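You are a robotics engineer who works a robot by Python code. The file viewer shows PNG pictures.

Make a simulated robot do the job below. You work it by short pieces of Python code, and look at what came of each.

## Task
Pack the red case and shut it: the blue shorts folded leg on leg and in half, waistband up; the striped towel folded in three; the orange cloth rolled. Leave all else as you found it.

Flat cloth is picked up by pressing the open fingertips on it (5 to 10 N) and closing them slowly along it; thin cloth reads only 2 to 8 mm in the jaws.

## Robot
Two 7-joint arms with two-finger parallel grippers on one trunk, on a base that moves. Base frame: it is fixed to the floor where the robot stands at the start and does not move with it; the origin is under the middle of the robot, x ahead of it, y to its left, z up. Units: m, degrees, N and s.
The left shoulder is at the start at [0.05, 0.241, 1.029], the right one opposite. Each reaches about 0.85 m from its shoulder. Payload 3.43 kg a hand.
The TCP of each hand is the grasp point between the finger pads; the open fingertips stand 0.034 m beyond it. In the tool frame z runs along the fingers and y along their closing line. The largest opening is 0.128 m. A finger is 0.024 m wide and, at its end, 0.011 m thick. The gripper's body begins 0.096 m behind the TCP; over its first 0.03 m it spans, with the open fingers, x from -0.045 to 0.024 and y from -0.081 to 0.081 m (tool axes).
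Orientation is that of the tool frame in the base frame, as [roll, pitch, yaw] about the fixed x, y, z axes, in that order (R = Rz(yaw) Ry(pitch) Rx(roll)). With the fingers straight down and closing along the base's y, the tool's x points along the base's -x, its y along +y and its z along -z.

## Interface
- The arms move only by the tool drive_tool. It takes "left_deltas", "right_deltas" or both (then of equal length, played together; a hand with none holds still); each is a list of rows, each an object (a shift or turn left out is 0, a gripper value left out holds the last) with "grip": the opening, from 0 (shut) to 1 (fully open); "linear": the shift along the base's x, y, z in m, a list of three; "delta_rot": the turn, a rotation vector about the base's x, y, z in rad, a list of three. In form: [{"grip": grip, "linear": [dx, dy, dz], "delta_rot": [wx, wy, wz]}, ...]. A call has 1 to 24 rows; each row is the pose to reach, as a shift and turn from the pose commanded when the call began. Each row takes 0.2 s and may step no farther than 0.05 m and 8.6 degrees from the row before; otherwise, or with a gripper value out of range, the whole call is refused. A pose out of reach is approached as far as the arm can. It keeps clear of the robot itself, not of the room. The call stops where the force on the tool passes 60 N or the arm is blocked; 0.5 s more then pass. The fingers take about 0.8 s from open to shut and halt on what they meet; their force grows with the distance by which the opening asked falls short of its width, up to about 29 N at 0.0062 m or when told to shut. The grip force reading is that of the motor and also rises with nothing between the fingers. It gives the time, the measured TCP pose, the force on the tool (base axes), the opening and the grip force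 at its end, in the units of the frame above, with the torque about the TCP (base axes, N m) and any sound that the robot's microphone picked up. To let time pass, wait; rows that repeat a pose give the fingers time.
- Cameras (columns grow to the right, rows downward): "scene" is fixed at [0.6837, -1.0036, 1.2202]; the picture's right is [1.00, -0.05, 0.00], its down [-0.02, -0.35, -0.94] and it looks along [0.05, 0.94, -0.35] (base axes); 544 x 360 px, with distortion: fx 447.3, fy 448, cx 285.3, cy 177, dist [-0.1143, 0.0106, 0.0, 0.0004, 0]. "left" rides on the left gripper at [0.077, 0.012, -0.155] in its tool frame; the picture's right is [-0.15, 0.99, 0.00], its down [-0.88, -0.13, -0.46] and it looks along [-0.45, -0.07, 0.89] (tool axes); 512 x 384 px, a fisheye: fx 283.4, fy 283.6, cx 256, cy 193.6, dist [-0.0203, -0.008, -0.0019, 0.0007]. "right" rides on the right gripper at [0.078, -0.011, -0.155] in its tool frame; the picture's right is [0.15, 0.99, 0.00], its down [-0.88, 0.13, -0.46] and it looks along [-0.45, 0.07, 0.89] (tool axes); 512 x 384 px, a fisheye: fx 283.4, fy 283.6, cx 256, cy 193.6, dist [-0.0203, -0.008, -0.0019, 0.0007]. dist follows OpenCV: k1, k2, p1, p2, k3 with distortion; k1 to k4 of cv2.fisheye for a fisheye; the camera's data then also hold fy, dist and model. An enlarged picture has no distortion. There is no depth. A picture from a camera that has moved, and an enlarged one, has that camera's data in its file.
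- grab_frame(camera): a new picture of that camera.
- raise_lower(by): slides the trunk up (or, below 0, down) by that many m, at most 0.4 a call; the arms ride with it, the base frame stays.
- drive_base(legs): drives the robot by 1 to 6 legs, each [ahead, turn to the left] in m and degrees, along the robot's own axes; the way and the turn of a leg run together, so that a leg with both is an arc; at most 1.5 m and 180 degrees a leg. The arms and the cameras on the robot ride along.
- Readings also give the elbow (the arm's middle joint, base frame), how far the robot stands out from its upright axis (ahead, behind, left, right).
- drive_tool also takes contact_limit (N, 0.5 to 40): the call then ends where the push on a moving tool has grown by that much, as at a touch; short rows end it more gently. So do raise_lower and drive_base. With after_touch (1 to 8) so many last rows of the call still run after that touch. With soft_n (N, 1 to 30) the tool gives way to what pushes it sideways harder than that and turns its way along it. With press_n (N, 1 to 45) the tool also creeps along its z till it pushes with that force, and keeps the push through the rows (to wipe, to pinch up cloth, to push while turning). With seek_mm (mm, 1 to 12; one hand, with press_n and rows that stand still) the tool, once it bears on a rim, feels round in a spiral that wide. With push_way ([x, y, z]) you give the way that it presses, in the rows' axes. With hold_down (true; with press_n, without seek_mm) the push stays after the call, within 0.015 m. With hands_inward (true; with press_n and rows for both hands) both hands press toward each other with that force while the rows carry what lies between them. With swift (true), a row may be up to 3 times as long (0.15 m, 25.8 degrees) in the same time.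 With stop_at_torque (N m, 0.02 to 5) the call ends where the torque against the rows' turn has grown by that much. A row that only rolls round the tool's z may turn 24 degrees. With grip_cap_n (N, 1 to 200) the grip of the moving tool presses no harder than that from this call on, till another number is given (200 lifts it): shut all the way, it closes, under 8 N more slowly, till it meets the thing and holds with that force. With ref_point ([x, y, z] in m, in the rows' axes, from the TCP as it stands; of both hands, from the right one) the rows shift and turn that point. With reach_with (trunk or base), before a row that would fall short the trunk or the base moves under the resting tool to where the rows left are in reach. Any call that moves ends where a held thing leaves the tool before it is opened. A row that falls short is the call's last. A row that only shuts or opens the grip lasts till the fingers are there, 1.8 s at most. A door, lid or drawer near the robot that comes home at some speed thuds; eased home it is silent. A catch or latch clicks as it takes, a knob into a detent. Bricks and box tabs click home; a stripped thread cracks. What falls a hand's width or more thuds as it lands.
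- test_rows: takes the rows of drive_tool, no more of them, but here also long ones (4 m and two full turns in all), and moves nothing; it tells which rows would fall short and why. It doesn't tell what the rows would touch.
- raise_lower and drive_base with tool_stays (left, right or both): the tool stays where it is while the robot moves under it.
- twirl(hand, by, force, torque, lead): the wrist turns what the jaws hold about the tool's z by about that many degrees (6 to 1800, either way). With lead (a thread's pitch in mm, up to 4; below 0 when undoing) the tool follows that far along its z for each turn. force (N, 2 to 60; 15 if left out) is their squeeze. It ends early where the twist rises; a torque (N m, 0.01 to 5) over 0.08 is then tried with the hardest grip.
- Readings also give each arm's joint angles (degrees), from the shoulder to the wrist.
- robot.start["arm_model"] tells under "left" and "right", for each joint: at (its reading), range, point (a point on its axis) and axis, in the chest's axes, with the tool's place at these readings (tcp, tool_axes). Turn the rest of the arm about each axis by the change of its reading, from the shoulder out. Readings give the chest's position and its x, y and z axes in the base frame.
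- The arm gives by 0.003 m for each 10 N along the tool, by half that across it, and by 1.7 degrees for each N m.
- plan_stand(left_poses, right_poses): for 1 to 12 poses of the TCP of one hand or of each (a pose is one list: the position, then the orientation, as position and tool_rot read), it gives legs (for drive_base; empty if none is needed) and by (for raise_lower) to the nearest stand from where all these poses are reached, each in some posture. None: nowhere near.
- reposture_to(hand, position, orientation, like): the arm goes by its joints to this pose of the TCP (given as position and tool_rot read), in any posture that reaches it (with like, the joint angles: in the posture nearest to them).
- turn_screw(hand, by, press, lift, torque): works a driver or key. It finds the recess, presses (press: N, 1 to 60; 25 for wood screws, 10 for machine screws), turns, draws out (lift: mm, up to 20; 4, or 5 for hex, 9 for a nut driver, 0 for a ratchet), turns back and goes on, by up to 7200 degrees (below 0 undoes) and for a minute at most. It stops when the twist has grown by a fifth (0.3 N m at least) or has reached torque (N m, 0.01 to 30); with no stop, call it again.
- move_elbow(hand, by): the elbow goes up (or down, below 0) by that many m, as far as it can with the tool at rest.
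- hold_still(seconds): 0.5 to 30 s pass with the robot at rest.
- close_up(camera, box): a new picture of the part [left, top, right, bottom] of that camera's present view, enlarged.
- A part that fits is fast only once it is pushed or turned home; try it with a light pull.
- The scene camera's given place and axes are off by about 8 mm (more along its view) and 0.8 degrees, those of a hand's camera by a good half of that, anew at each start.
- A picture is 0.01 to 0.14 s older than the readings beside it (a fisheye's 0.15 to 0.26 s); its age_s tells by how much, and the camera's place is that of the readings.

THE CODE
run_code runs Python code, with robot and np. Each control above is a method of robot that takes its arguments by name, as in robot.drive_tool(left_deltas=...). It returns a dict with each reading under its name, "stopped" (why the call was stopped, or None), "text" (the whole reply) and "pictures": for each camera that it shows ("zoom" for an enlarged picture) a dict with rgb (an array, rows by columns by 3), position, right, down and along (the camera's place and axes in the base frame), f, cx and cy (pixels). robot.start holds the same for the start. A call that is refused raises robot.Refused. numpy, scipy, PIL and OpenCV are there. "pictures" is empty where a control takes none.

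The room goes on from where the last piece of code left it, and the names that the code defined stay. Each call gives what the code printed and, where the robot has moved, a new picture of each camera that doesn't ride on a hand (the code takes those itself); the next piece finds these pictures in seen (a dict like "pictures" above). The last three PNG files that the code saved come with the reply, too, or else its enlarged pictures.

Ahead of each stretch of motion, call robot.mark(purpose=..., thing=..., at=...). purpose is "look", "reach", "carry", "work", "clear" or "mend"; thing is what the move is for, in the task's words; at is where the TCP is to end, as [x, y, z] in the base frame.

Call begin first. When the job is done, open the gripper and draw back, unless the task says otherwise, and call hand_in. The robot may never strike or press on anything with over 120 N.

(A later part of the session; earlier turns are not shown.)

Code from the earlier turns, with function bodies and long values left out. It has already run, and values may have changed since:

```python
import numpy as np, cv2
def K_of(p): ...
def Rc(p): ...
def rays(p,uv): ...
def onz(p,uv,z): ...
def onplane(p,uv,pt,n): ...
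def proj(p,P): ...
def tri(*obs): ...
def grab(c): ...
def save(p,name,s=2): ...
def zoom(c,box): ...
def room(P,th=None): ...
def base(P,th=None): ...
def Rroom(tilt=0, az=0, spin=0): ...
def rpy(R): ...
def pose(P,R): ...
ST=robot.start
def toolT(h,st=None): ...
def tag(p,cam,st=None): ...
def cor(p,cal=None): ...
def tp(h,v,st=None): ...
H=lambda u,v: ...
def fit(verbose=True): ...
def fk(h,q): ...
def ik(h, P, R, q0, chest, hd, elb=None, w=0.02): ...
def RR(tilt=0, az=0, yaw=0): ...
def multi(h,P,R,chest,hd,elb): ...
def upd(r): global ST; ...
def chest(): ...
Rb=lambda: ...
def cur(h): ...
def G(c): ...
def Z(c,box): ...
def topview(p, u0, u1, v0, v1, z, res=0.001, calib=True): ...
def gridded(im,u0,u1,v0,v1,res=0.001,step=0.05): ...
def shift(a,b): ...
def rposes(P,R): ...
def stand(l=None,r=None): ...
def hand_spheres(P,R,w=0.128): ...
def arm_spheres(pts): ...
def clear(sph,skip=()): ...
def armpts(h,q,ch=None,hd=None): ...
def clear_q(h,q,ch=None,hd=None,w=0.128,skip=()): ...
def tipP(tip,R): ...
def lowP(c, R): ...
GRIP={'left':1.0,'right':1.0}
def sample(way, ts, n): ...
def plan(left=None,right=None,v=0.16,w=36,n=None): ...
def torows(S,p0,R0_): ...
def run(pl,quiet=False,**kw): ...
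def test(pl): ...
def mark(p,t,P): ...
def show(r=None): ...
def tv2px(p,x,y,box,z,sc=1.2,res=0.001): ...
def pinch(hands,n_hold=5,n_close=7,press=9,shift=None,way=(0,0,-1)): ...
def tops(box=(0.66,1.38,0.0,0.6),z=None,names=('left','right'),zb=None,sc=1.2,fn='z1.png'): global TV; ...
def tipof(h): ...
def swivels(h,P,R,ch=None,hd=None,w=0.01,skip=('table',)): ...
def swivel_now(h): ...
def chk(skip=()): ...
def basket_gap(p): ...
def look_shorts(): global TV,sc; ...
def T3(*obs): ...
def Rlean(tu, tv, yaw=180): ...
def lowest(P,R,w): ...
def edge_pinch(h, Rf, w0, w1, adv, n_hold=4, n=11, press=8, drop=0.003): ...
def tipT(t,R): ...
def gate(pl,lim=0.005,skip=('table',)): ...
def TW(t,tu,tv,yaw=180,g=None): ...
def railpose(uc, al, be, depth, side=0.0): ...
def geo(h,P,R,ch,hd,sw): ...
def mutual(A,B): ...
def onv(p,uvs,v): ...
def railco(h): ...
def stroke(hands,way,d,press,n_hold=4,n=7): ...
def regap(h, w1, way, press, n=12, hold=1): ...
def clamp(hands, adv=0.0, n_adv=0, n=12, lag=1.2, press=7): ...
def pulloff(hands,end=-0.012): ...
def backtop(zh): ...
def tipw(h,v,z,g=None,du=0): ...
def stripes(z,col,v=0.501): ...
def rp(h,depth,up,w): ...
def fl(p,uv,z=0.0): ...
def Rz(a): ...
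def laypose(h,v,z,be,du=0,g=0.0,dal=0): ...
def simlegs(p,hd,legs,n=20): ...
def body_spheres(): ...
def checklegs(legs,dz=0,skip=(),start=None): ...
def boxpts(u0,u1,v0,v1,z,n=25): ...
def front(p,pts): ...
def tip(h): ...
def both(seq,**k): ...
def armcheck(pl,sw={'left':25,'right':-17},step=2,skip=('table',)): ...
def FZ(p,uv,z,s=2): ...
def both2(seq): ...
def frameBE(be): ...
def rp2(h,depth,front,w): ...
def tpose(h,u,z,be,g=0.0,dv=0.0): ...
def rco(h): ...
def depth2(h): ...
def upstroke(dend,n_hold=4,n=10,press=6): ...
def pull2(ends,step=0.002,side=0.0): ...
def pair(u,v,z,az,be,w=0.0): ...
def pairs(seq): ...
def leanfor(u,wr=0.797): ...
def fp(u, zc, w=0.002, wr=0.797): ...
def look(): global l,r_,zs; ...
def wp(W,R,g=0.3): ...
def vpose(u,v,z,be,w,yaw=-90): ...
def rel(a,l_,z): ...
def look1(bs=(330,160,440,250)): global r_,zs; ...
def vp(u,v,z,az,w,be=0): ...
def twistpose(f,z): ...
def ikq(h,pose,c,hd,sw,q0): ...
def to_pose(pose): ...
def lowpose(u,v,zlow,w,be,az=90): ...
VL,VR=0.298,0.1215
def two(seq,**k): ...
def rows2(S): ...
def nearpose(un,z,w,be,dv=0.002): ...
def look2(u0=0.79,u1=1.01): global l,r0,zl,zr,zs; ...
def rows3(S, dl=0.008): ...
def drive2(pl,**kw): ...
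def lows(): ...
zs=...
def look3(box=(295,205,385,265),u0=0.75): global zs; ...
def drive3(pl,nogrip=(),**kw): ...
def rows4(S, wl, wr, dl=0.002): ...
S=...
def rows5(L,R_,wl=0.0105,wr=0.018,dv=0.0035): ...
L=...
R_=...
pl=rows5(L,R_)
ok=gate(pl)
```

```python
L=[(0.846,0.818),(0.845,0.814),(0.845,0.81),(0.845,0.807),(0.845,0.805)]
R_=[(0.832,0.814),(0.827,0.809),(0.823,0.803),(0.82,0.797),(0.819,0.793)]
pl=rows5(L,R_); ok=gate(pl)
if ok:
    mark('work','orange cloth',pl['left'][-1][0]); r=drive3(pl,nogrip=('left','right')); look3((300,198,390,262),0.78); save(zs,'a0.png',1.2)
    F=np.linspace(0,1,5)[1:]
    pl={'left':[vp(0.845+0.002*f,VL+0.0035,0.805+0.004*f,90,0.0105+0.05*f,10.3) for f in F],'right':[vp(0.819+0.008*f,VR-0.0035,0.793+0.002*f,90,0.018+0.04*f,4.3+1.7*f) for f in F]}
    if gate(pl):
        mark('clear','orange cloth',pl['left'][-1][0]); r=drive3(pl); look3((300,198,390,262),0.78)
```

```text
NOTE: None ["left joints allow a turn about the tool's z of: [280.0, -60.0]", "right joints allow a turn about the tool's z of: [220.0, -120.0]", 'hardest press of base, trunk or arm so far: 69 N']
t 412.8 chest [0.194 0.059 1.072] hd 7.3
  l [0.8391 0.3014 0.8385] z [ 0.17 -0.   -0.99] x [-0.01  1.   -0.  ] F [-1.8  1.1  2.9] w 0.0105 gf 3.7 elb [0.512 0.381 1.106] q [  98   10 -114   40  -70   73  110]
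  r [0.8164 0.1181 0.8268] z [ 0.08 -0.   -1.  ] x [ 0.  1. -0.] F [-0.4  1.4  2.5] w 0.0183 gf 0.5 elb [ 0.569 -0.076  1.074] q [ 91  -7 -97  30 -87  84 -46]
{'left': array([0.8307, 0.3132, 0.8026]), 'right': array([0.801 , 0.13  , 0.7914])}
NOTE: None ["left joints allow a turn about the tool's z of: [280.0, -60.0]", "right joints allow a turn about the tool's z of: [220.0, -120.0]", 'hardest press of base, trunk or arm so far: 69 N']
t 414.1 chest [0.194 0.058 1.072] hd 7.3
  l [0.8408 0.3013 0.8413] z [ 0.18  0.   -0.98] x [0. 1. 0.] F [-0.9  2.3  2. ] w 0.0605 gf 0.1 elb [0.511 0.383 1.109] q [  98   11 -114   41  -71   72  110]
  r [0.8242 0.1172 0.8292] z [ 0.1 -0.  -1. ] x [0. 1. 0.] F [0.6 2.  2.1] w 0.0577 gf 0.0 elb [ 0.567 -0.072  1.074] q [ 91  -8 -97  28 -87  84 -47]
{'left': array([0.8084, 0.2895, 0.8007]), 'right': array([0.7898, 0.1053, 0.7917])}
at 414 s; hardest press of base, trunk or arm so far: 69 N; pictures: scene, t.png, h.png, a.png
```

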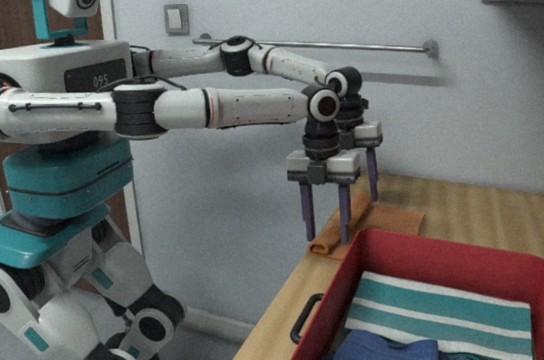

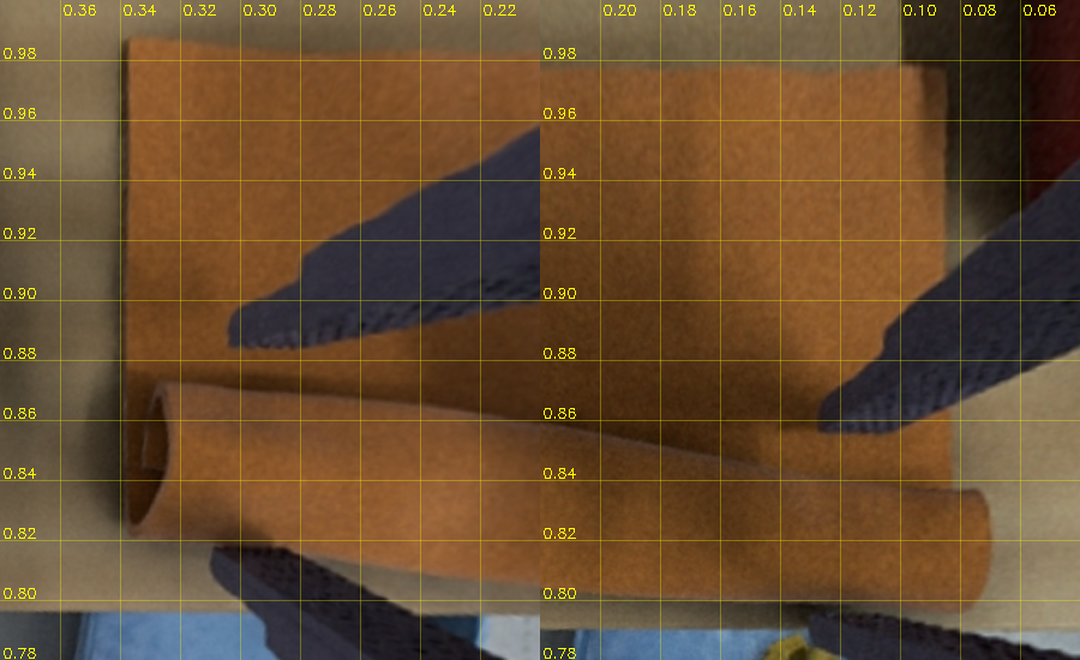

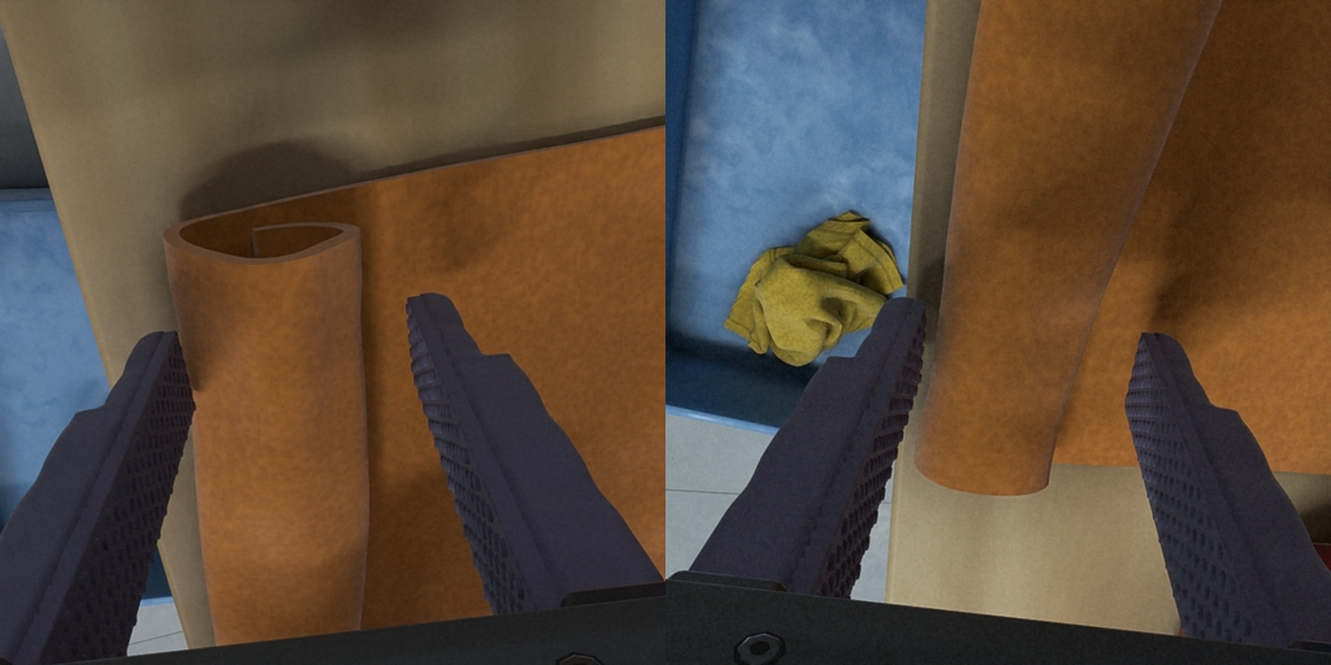

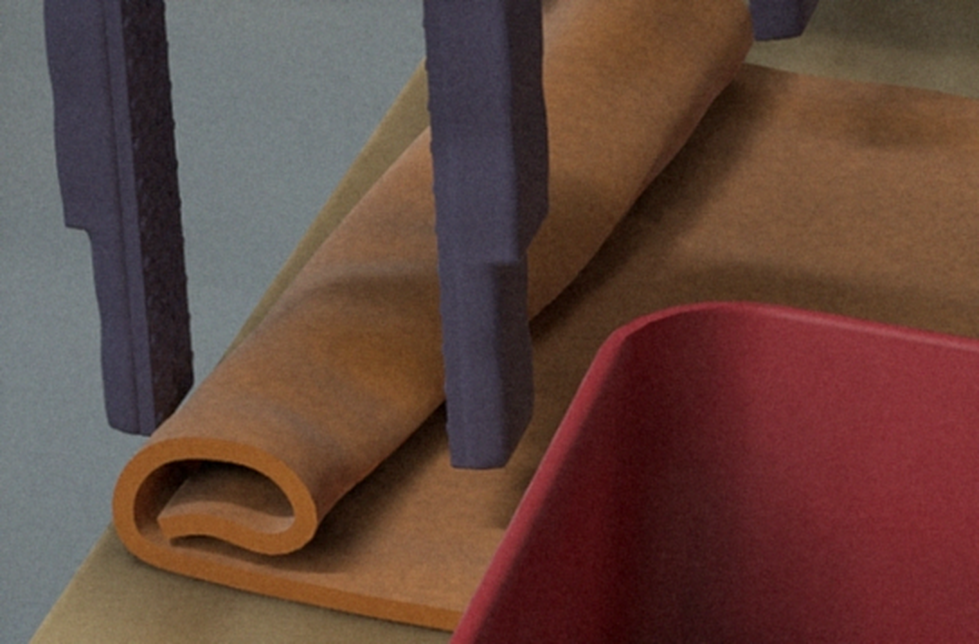

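```python
def rowsL(S): 
    out=[]
    for un,z,w,be in S:
        u,z,w,be,dv=nearpose(un,z,w,be); out.append(lowpose(u,VL,z,w,be))
    return {'left':out}
S=[(0.817,0.81,0.058,9.5),(0.822,0.819,0.053,9),(0.831,0.821,0.045,8.5),(0.835,0.814,0.041,8.2),(0.835,0.803,0.04,8.2),(0.835,0.793,0.04,8.2),(0.835,0.7875,0.04,8.0)]
pl=rowsL(S); ok=gate(pl); armcheck(pl,{'left':28,'right':10})
if ok:
    mark('work','orange cloth',pl['left'][-1][0]); r=drive3(pl); look3((300,190,400,260),0.78)
```

```text
left d 0.588 0.604 q2min -0.0 q6max 79.0 {}
NOTE: None ["left joints allow a turn about the tool's z of: [270.0, -70.0]", 'hardest press of base, trunk or arm so far: 69 N']
t 416.6 chest [0.194 0.058 1.072] hd 7.3
  l [0.849  0.2981 0.8264] z [ 0.14  0.   -0.99] x [0. 1. 0.] F [-0.8  2.3  2.2] w 0.0402 gf 0.3 elb [0.521 0.344 1.085] q [  94    4 -113   25  -69   76  103]
  r [0.8237 0.1176 0.829 ] z [ 0.1 -0.  -1. ] x [0. 1. 0.] F [-0.   0.8  1.4] w 0.0577 gf 0.0 elb [ 0.568 -0.073  1.074] q [ 91  -8 -97  28 -87  83 -47]
{'left': array([0.8249, 0.2861, 0.7887]), 'right': array([0.7893, 0.1056, 0.7915])}
at 417 s; hardest press of base, trunk or arm so far: 69 N; pictures: scene, t.png, h.png, a.png
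```

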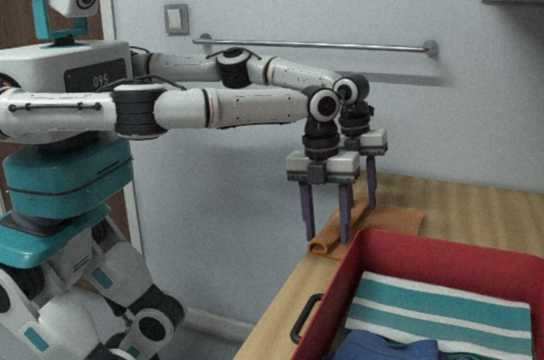

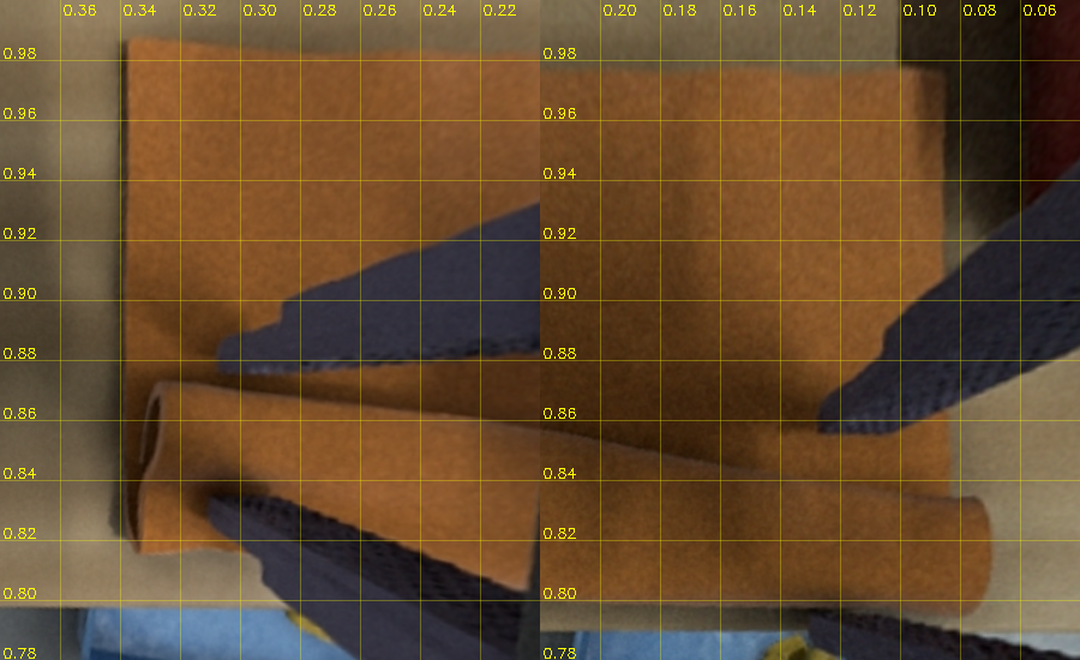

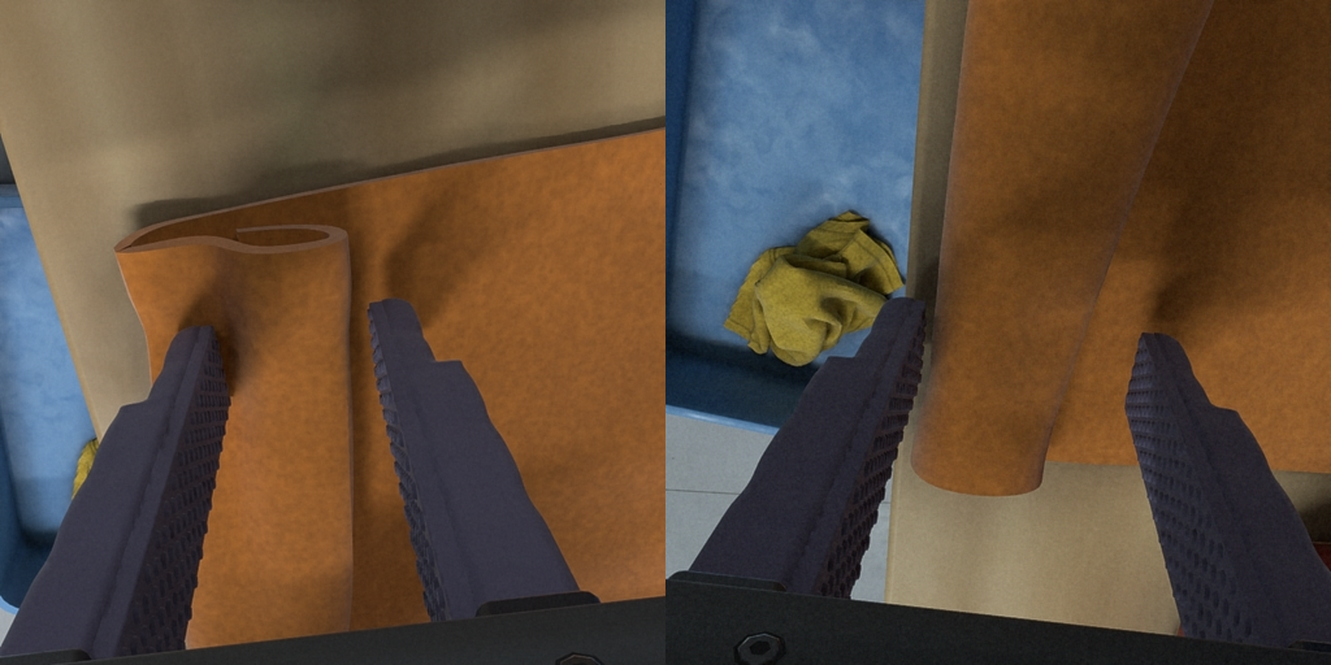

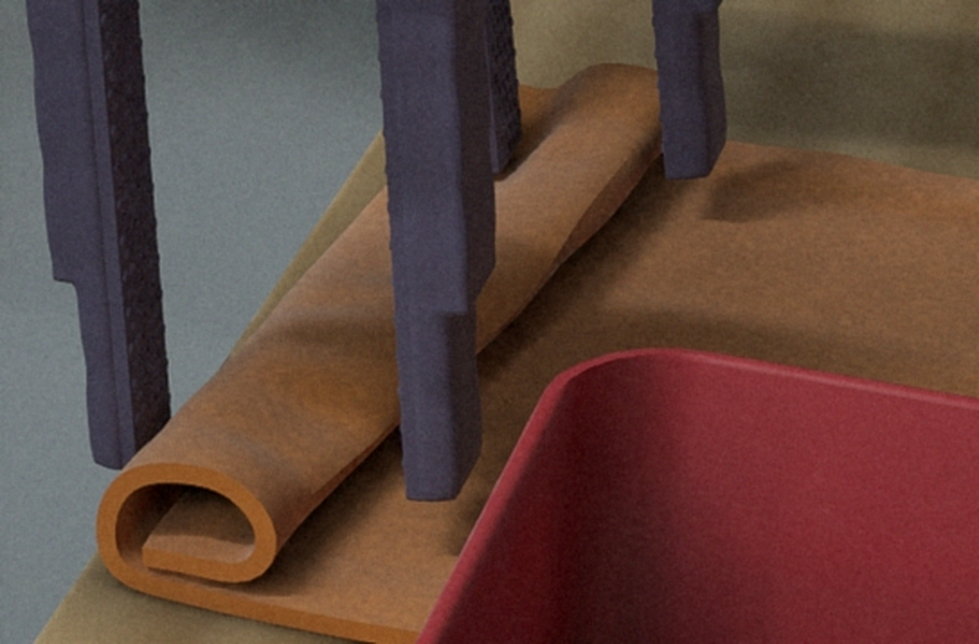

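```python
S=[(0.835,0.7868,0.04-0.026*f,7.5-2.5*f) for f in np.linspace(0,1,8)[1:]]+[(0.835,0.7868,0.014,5.0)]
pl=rowsL(S); ok=gate(pl)
if ok:
    mark('work','orange cloth',pl['left'][-1][0]); r=drive3(pl); look3((300,190,400,260),0.78); print(ST['left_grip_width'])
```

```text
NOTE: None ["left joints allow a turn about the tool's z of: [270.0, -70.0]", 'hardest press of base, trunk or arm so far: 69 N']
t 418.3 chest [0.193 0.059 1.072] hd 7.3
  l [0.8405 0.2977 0.8227] z [ 0.09 -0.   -1.  ] x [ 0.  1. -0.] F [-0.   1.7  4.3] w 0.0125 gf 2.1 elb [0.521 0.334 1.078] q [  93    1 -113   21  -69   80  100]
  r [0.8235 0.1177 0.8292] z [ 0.1 -0.  -1. ] x [ 0.  1. -0.] F [1.3 1.  1.3] w 0.0577 gf 0.2 elb [ 0.568 -0.073  1.074] q [ 91  -8 -97  28 -87  83 -47]
{'left': array([0.8283, 0.2858, 0.7875]), 'right': array([0.7892, 0.1057, 0.7916])}
0.0125
at 418 s; hardest press of base, trunk or arm so far: 69 N; pictures: scene, t.png, h.png, a.png
```

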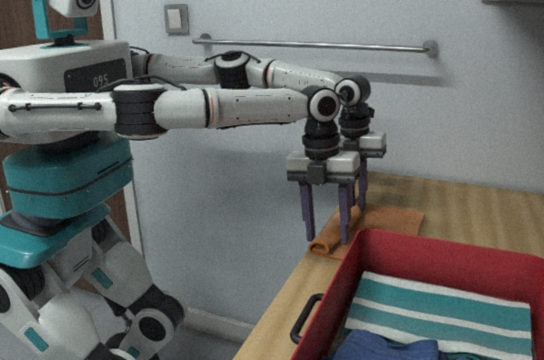

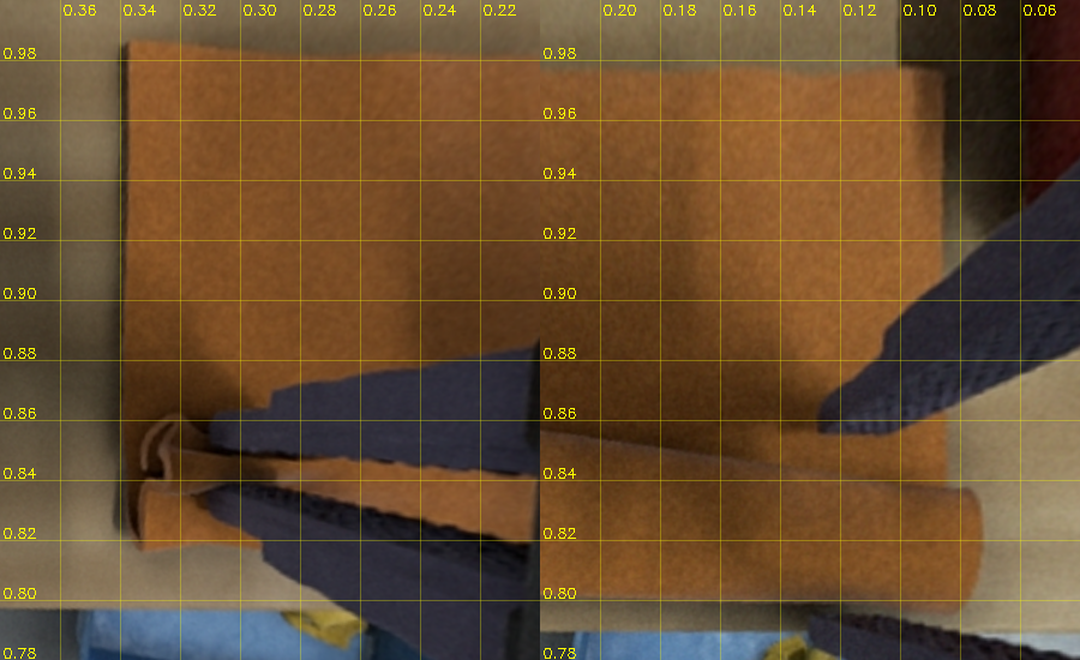

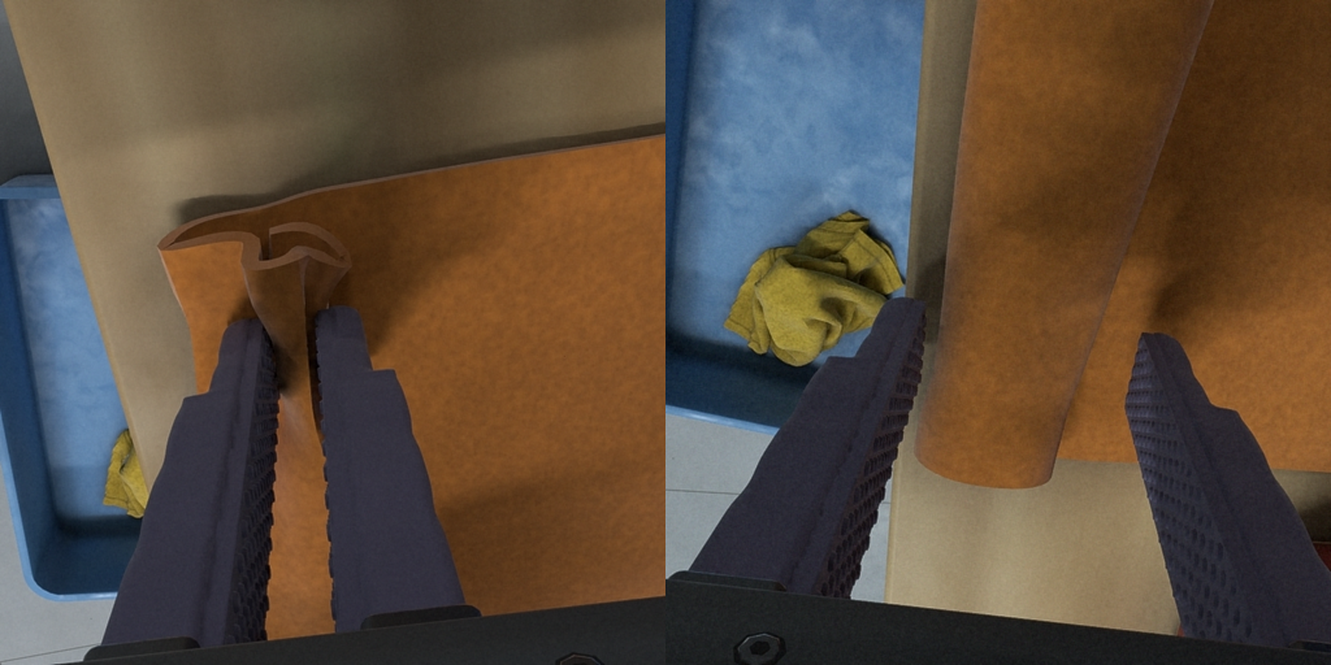

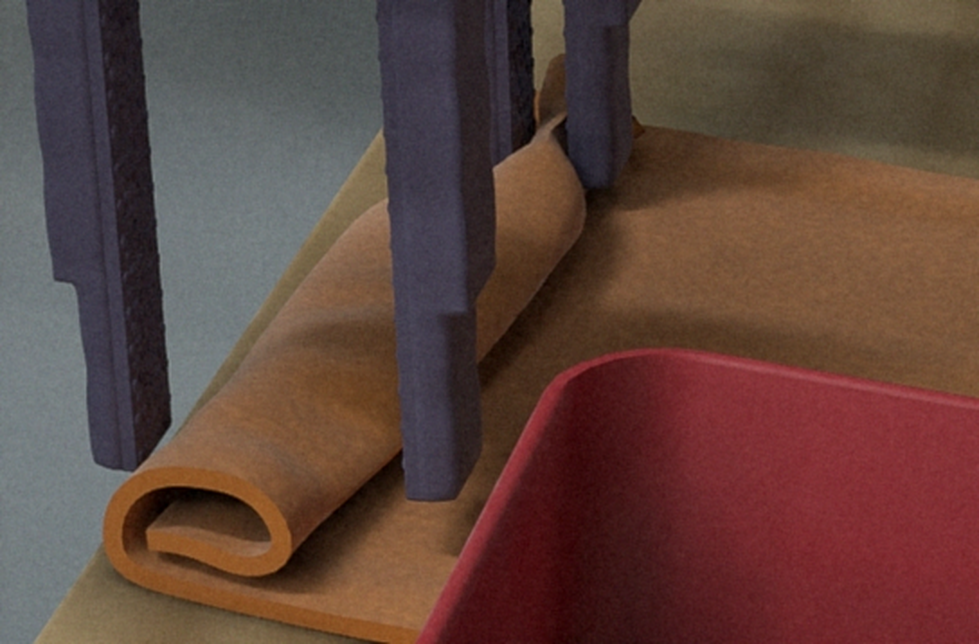

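```python
L=[(0.843,0.794),(0.841,0.801),(0.837,0.806),(0.83,0.808),(0.823,0.806),(0.818,0.802),(0.815,0.797),(0.8145,0.793)]
pl={'left':[vp(u,VL,z,90,0.0125,max(3,5-(0.843-u)*70)) for u,z in L]}; ok=gate(pl); armcheck(pl,{'left':28})
if ok:
    mark('work','orange cloth',pl['left'][-1][0]); r=drive3(pl,nogrip=('left',)); look3((295,190,395,262),0.78)
```

```text
left d 0.588 0.607 q2min -2.0 q6max 81.0 {}
NOTE: None ["left joints allow a turn about the tool's z of: [280.0, -60.0]", 'hardest press of base, trunk or arm so far: 69 N']
t 421.2 chest [0.194 0.059 1.072] hd 7.3
  l [0.8119 0.2983 0.8261] z [ 0.05  0.   -1.  ] x [-0.  1.  0.] F [-0.9  0.8  3.1] w 0.0172 gf 0.0 elb [0.513 0.378 1.1  ] q [  97   10 -114   39  -69   79  109]
  r [0.8238 0.1176 0.829 ] z [ 0.1 -0.  -1. ] x [0. 1. 0.] F [-0.8  1.7  0.8] w 0.0577 gf 0.1 elb [ 0.568 -0.073  1.074] q [ 91  -8 -97  28 -87  83 -47]
{'left': array([0.7961, 0.2863, 0.7913]), 'right': array([0.7894, 0.1056, 0.7915])}
at 421 s; hardest press of base, trunk or arm so far: 69 N; pictures: scene, t.png, h.png, a.png
```

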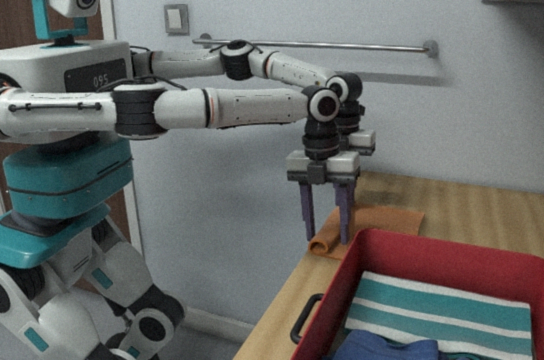

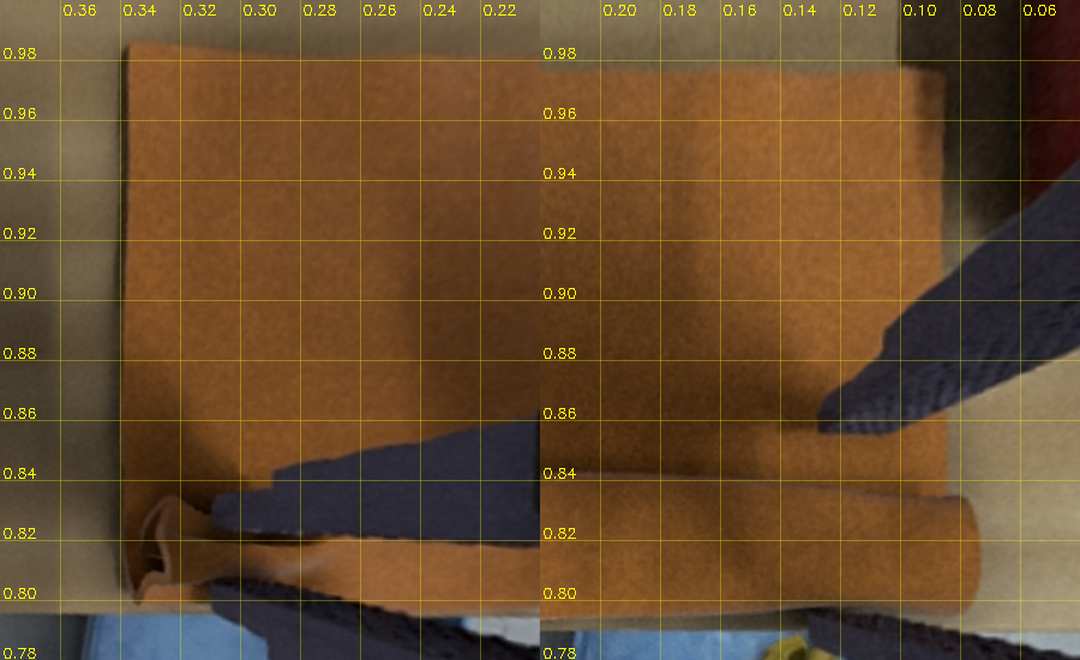

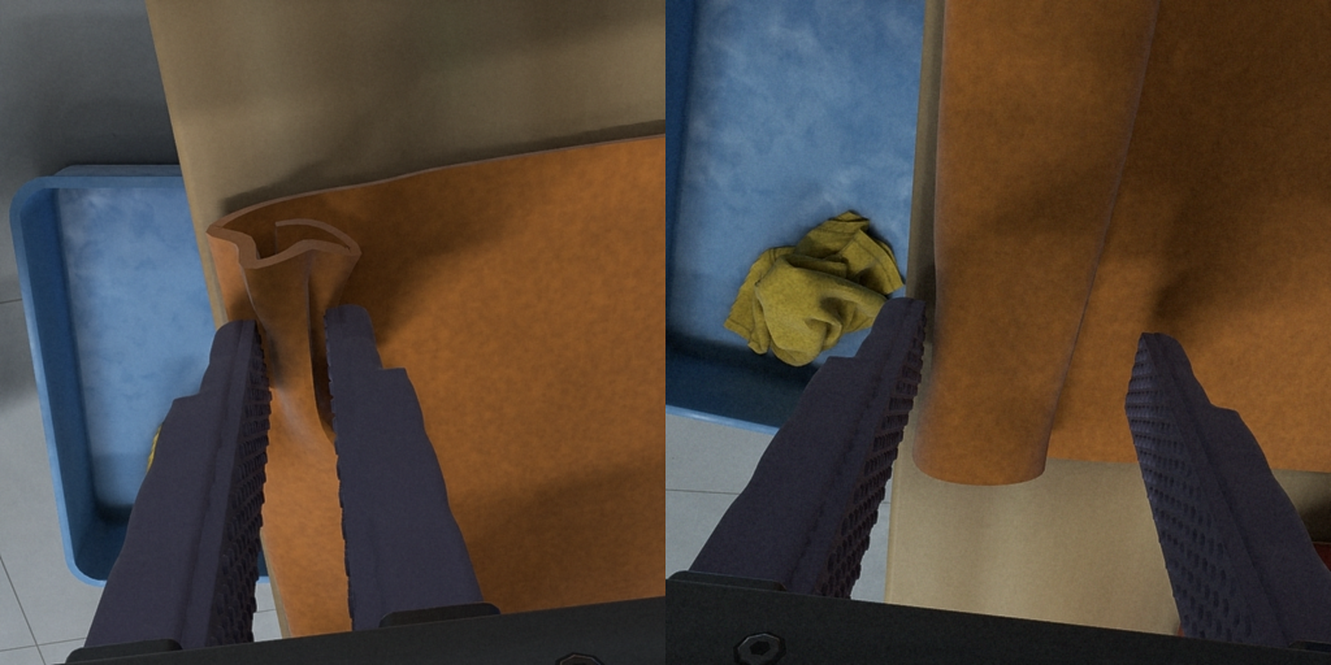

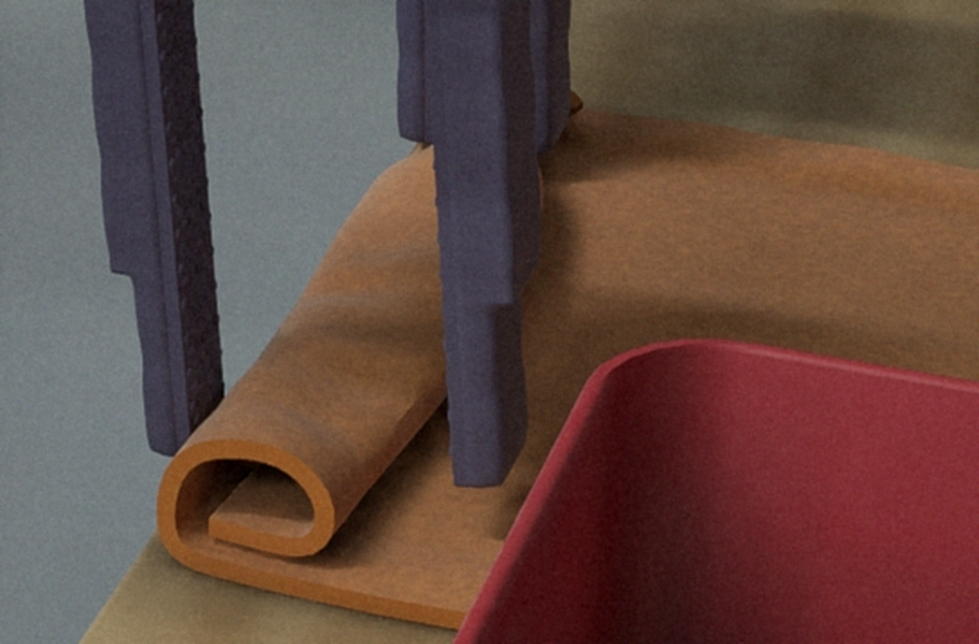

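```python
print(onv(zs,np.array([[235,440],[235,578],[158,510],[333,505],[210,527]])/1.8,0.087).round(4))
F=np.linspace(0,1,6)[1:]
pl={'left':[],'right':[]}
for f in F:
    w=0.0172+(0.058-0.0172)*min(1,f*1.25); un=0.806-0.012*min(1,f*1.6); u,z,w,be,dv=nearpose(un,0.7913+0.012*f*f,w,3+3*f); pl['left'].append(lowpose(u,VL-0.005*f,z,w,be))
    u,z,w,be,dv=nearpose(0.7975-0.0045*min(1,f*2),0.7915+0.012*f*f,0.058,6); pl['right'].append(lowpose(u,0.1176+0.008*f,z,w,be))
ok=gate(pl); print(mutual(hand_spheres(*pl['left'][-1][:2],0.058),hand_spheres(*pl['right'][-1][:2],0.058)))
if ok:
    mark('reach','orange cloth',pl['left'][-1][0]); r=drive3(pl,nogrip=('right',)); look3((295,190,395,262),0.78)
```

```text
[[0.8111 0.087  0.8088]
 [0.812  0.087  0.7751]
 [0.7942 0.087  0.7881]
 [0.8332 0.087  0.7976]
 [0.806  0.087  0.7864]]
0.021592013924412436
NOTE: None ["left joints allow a turn about the tool's z of: [280.0, -60.0]", "right joints allow a turn about the tool's z of: [210.0, -120.0]", 'hardest press of base, trunk or arm so far: 69 N']
t 422.7 chest [0.194 0.058 1.072] hd 7.3
  l [0.8191 0.2923 0.8402] z [ 0.1   0.   -0.99] x [-0.  1.  0.] F [-1.3  2.1  1.9] w 0.0577 gf 0.0 elb [0.51  0.382 1.11 ] q [  99   11 -114   43  -70   76  112]
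  r [0.8179 0.1256 0.8413] z [ 0.11  0.   -0.99] x [0. 1. 0.] F [0.2 1.3 1.9] w 0.0577 gf 0.1 elb [ 0.569 -0.076  1.082] q [ 92  -7 -96  31 -87  84 -44]
{'left': array([0.785 , 0.2803, 0.8025]), 'right': array([0.7838, 0.1138, 0.8034])}
at 423 s; hardest press of base, trunk or arm so far: 69 N; pictures: scene, t.png, h.png, a.png
```

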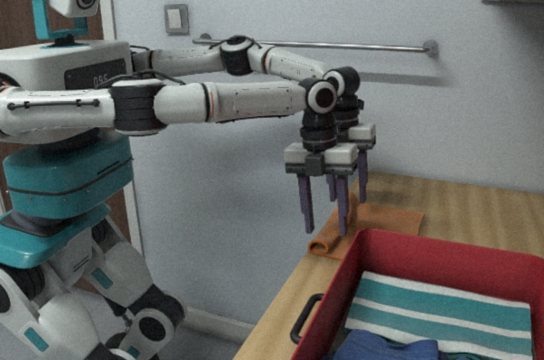

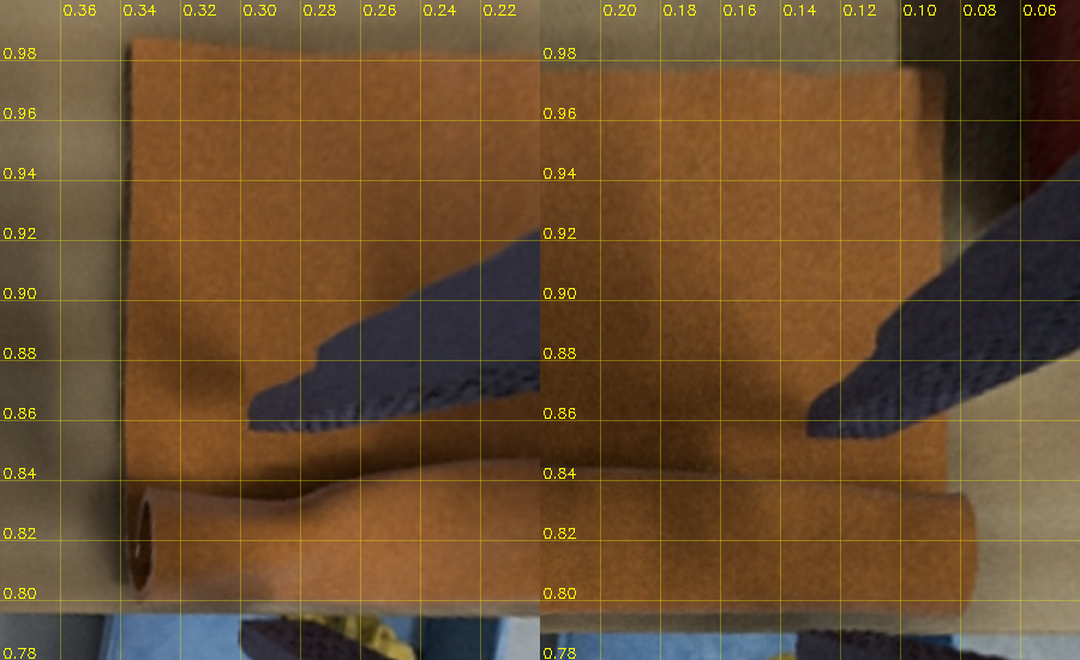

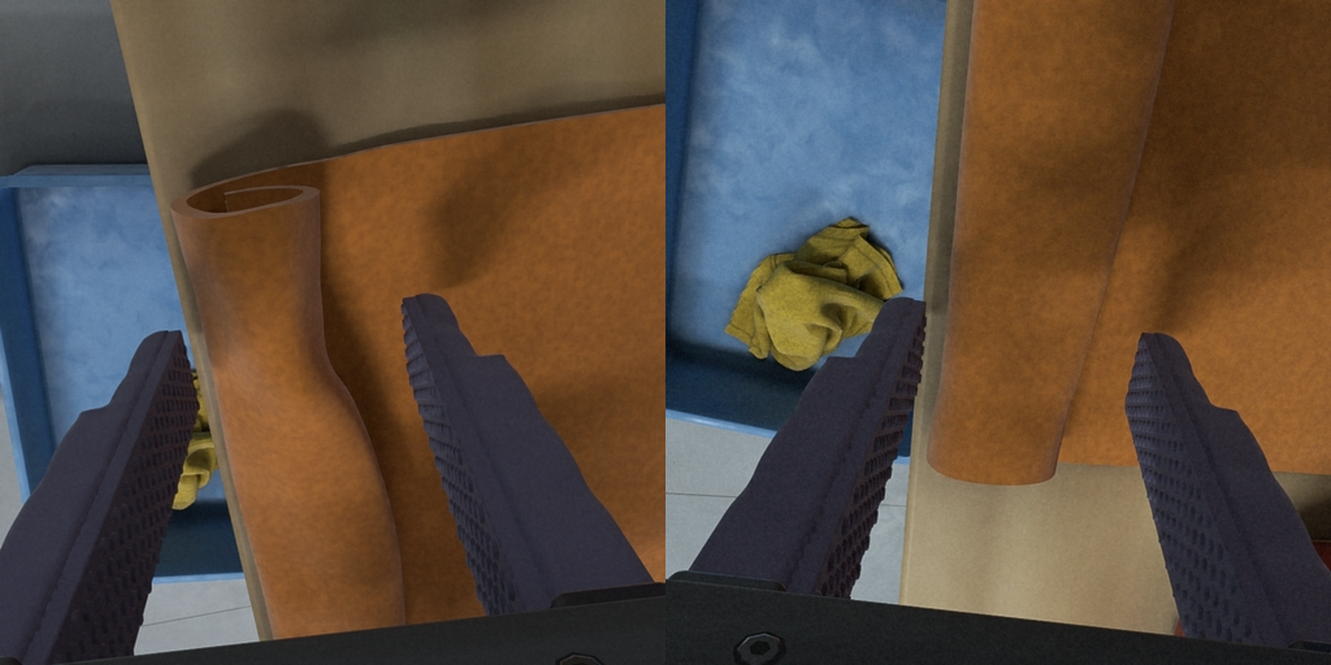

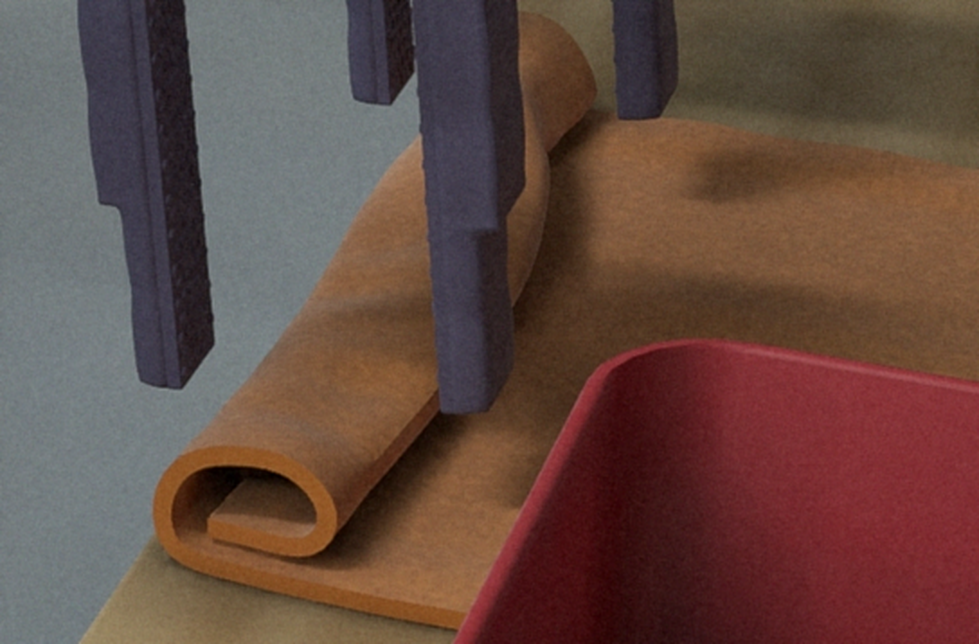

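```python
VL,VR=0.2925,0.1256
def stroke(u0,u1,zf,w=0.0577,n=12,dl=0.001,wr_u=0.795):
    out={'left':[],'right':[]}
    for f in np.linspace(0,1,n+1)[1:]:
        un=u0+(u1-u0)*f; be=max(6,np.degrees(np.arcsin((un+w/2*0.95-wr_u)/0.27))); u,z,_,_,_=nearpose(un,zf(f),w,be)
        out['left'].append(lowpose(u+dl,VL,z,w,be)); out['right'].append(lowpose(u,VR,z,w,be))
    return out
pl=stroke(0.794,0.862,lambda f:0.8035+0.001*np.sin(np.pi*f)); ok=gate(pl); armcheck(pl,{'left':28,'right':10})
if ok:
    mark('work','orange cloth',pl['left'][-1][0]); r=drive3(pl,nogrip=('left','right')); look3((305,185,415,262),0.79)
```

```text
left d 0.583 0.584 q2min 7.0 q6max 76.0 {}
   right d 0.601 0.602 q2min -13.0 q6max 83.0 {}
NOTE: None ["left joints allow a turn about the tool's z of: [280.0, -60.0]", "right joints allow a turn about the tool's z of: [210.0, -130.0]", 'hardest press of base, trunk or arm so far: 69 N']
t 425.6 chest [0.194 0.058 1.072] hd 7.3
  l [0.8789 0.2935 0.8493] z [ 0.35  0.   -0.94] x [0.01 1.   0.  ] F [-1.5  3.5  0.9] w 0.0577 gf 0.0 elb [0.512 0.381 1.107] q [  98   10 -114   42  -76   62  113]
  r [0.877  0.1255 0.8487] z [ 0.35  0.   -0.94] x [0. 1. 0.] F [0.3 1.1 2. ] w 0.0577 gf 0.2 elb [ 0.567 -0.072  1.082] q [  93   -8 -100   30  -94   72  -42]
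{'left': array([0.8553, 0.2818, 0.8042]), 'right': array([0.8535, 0.1136, 0.8035])}
at 426 s; hardest press of base, trunk or arm so far: 69 N; pictures: scene, t.png, h.png, a.png
```

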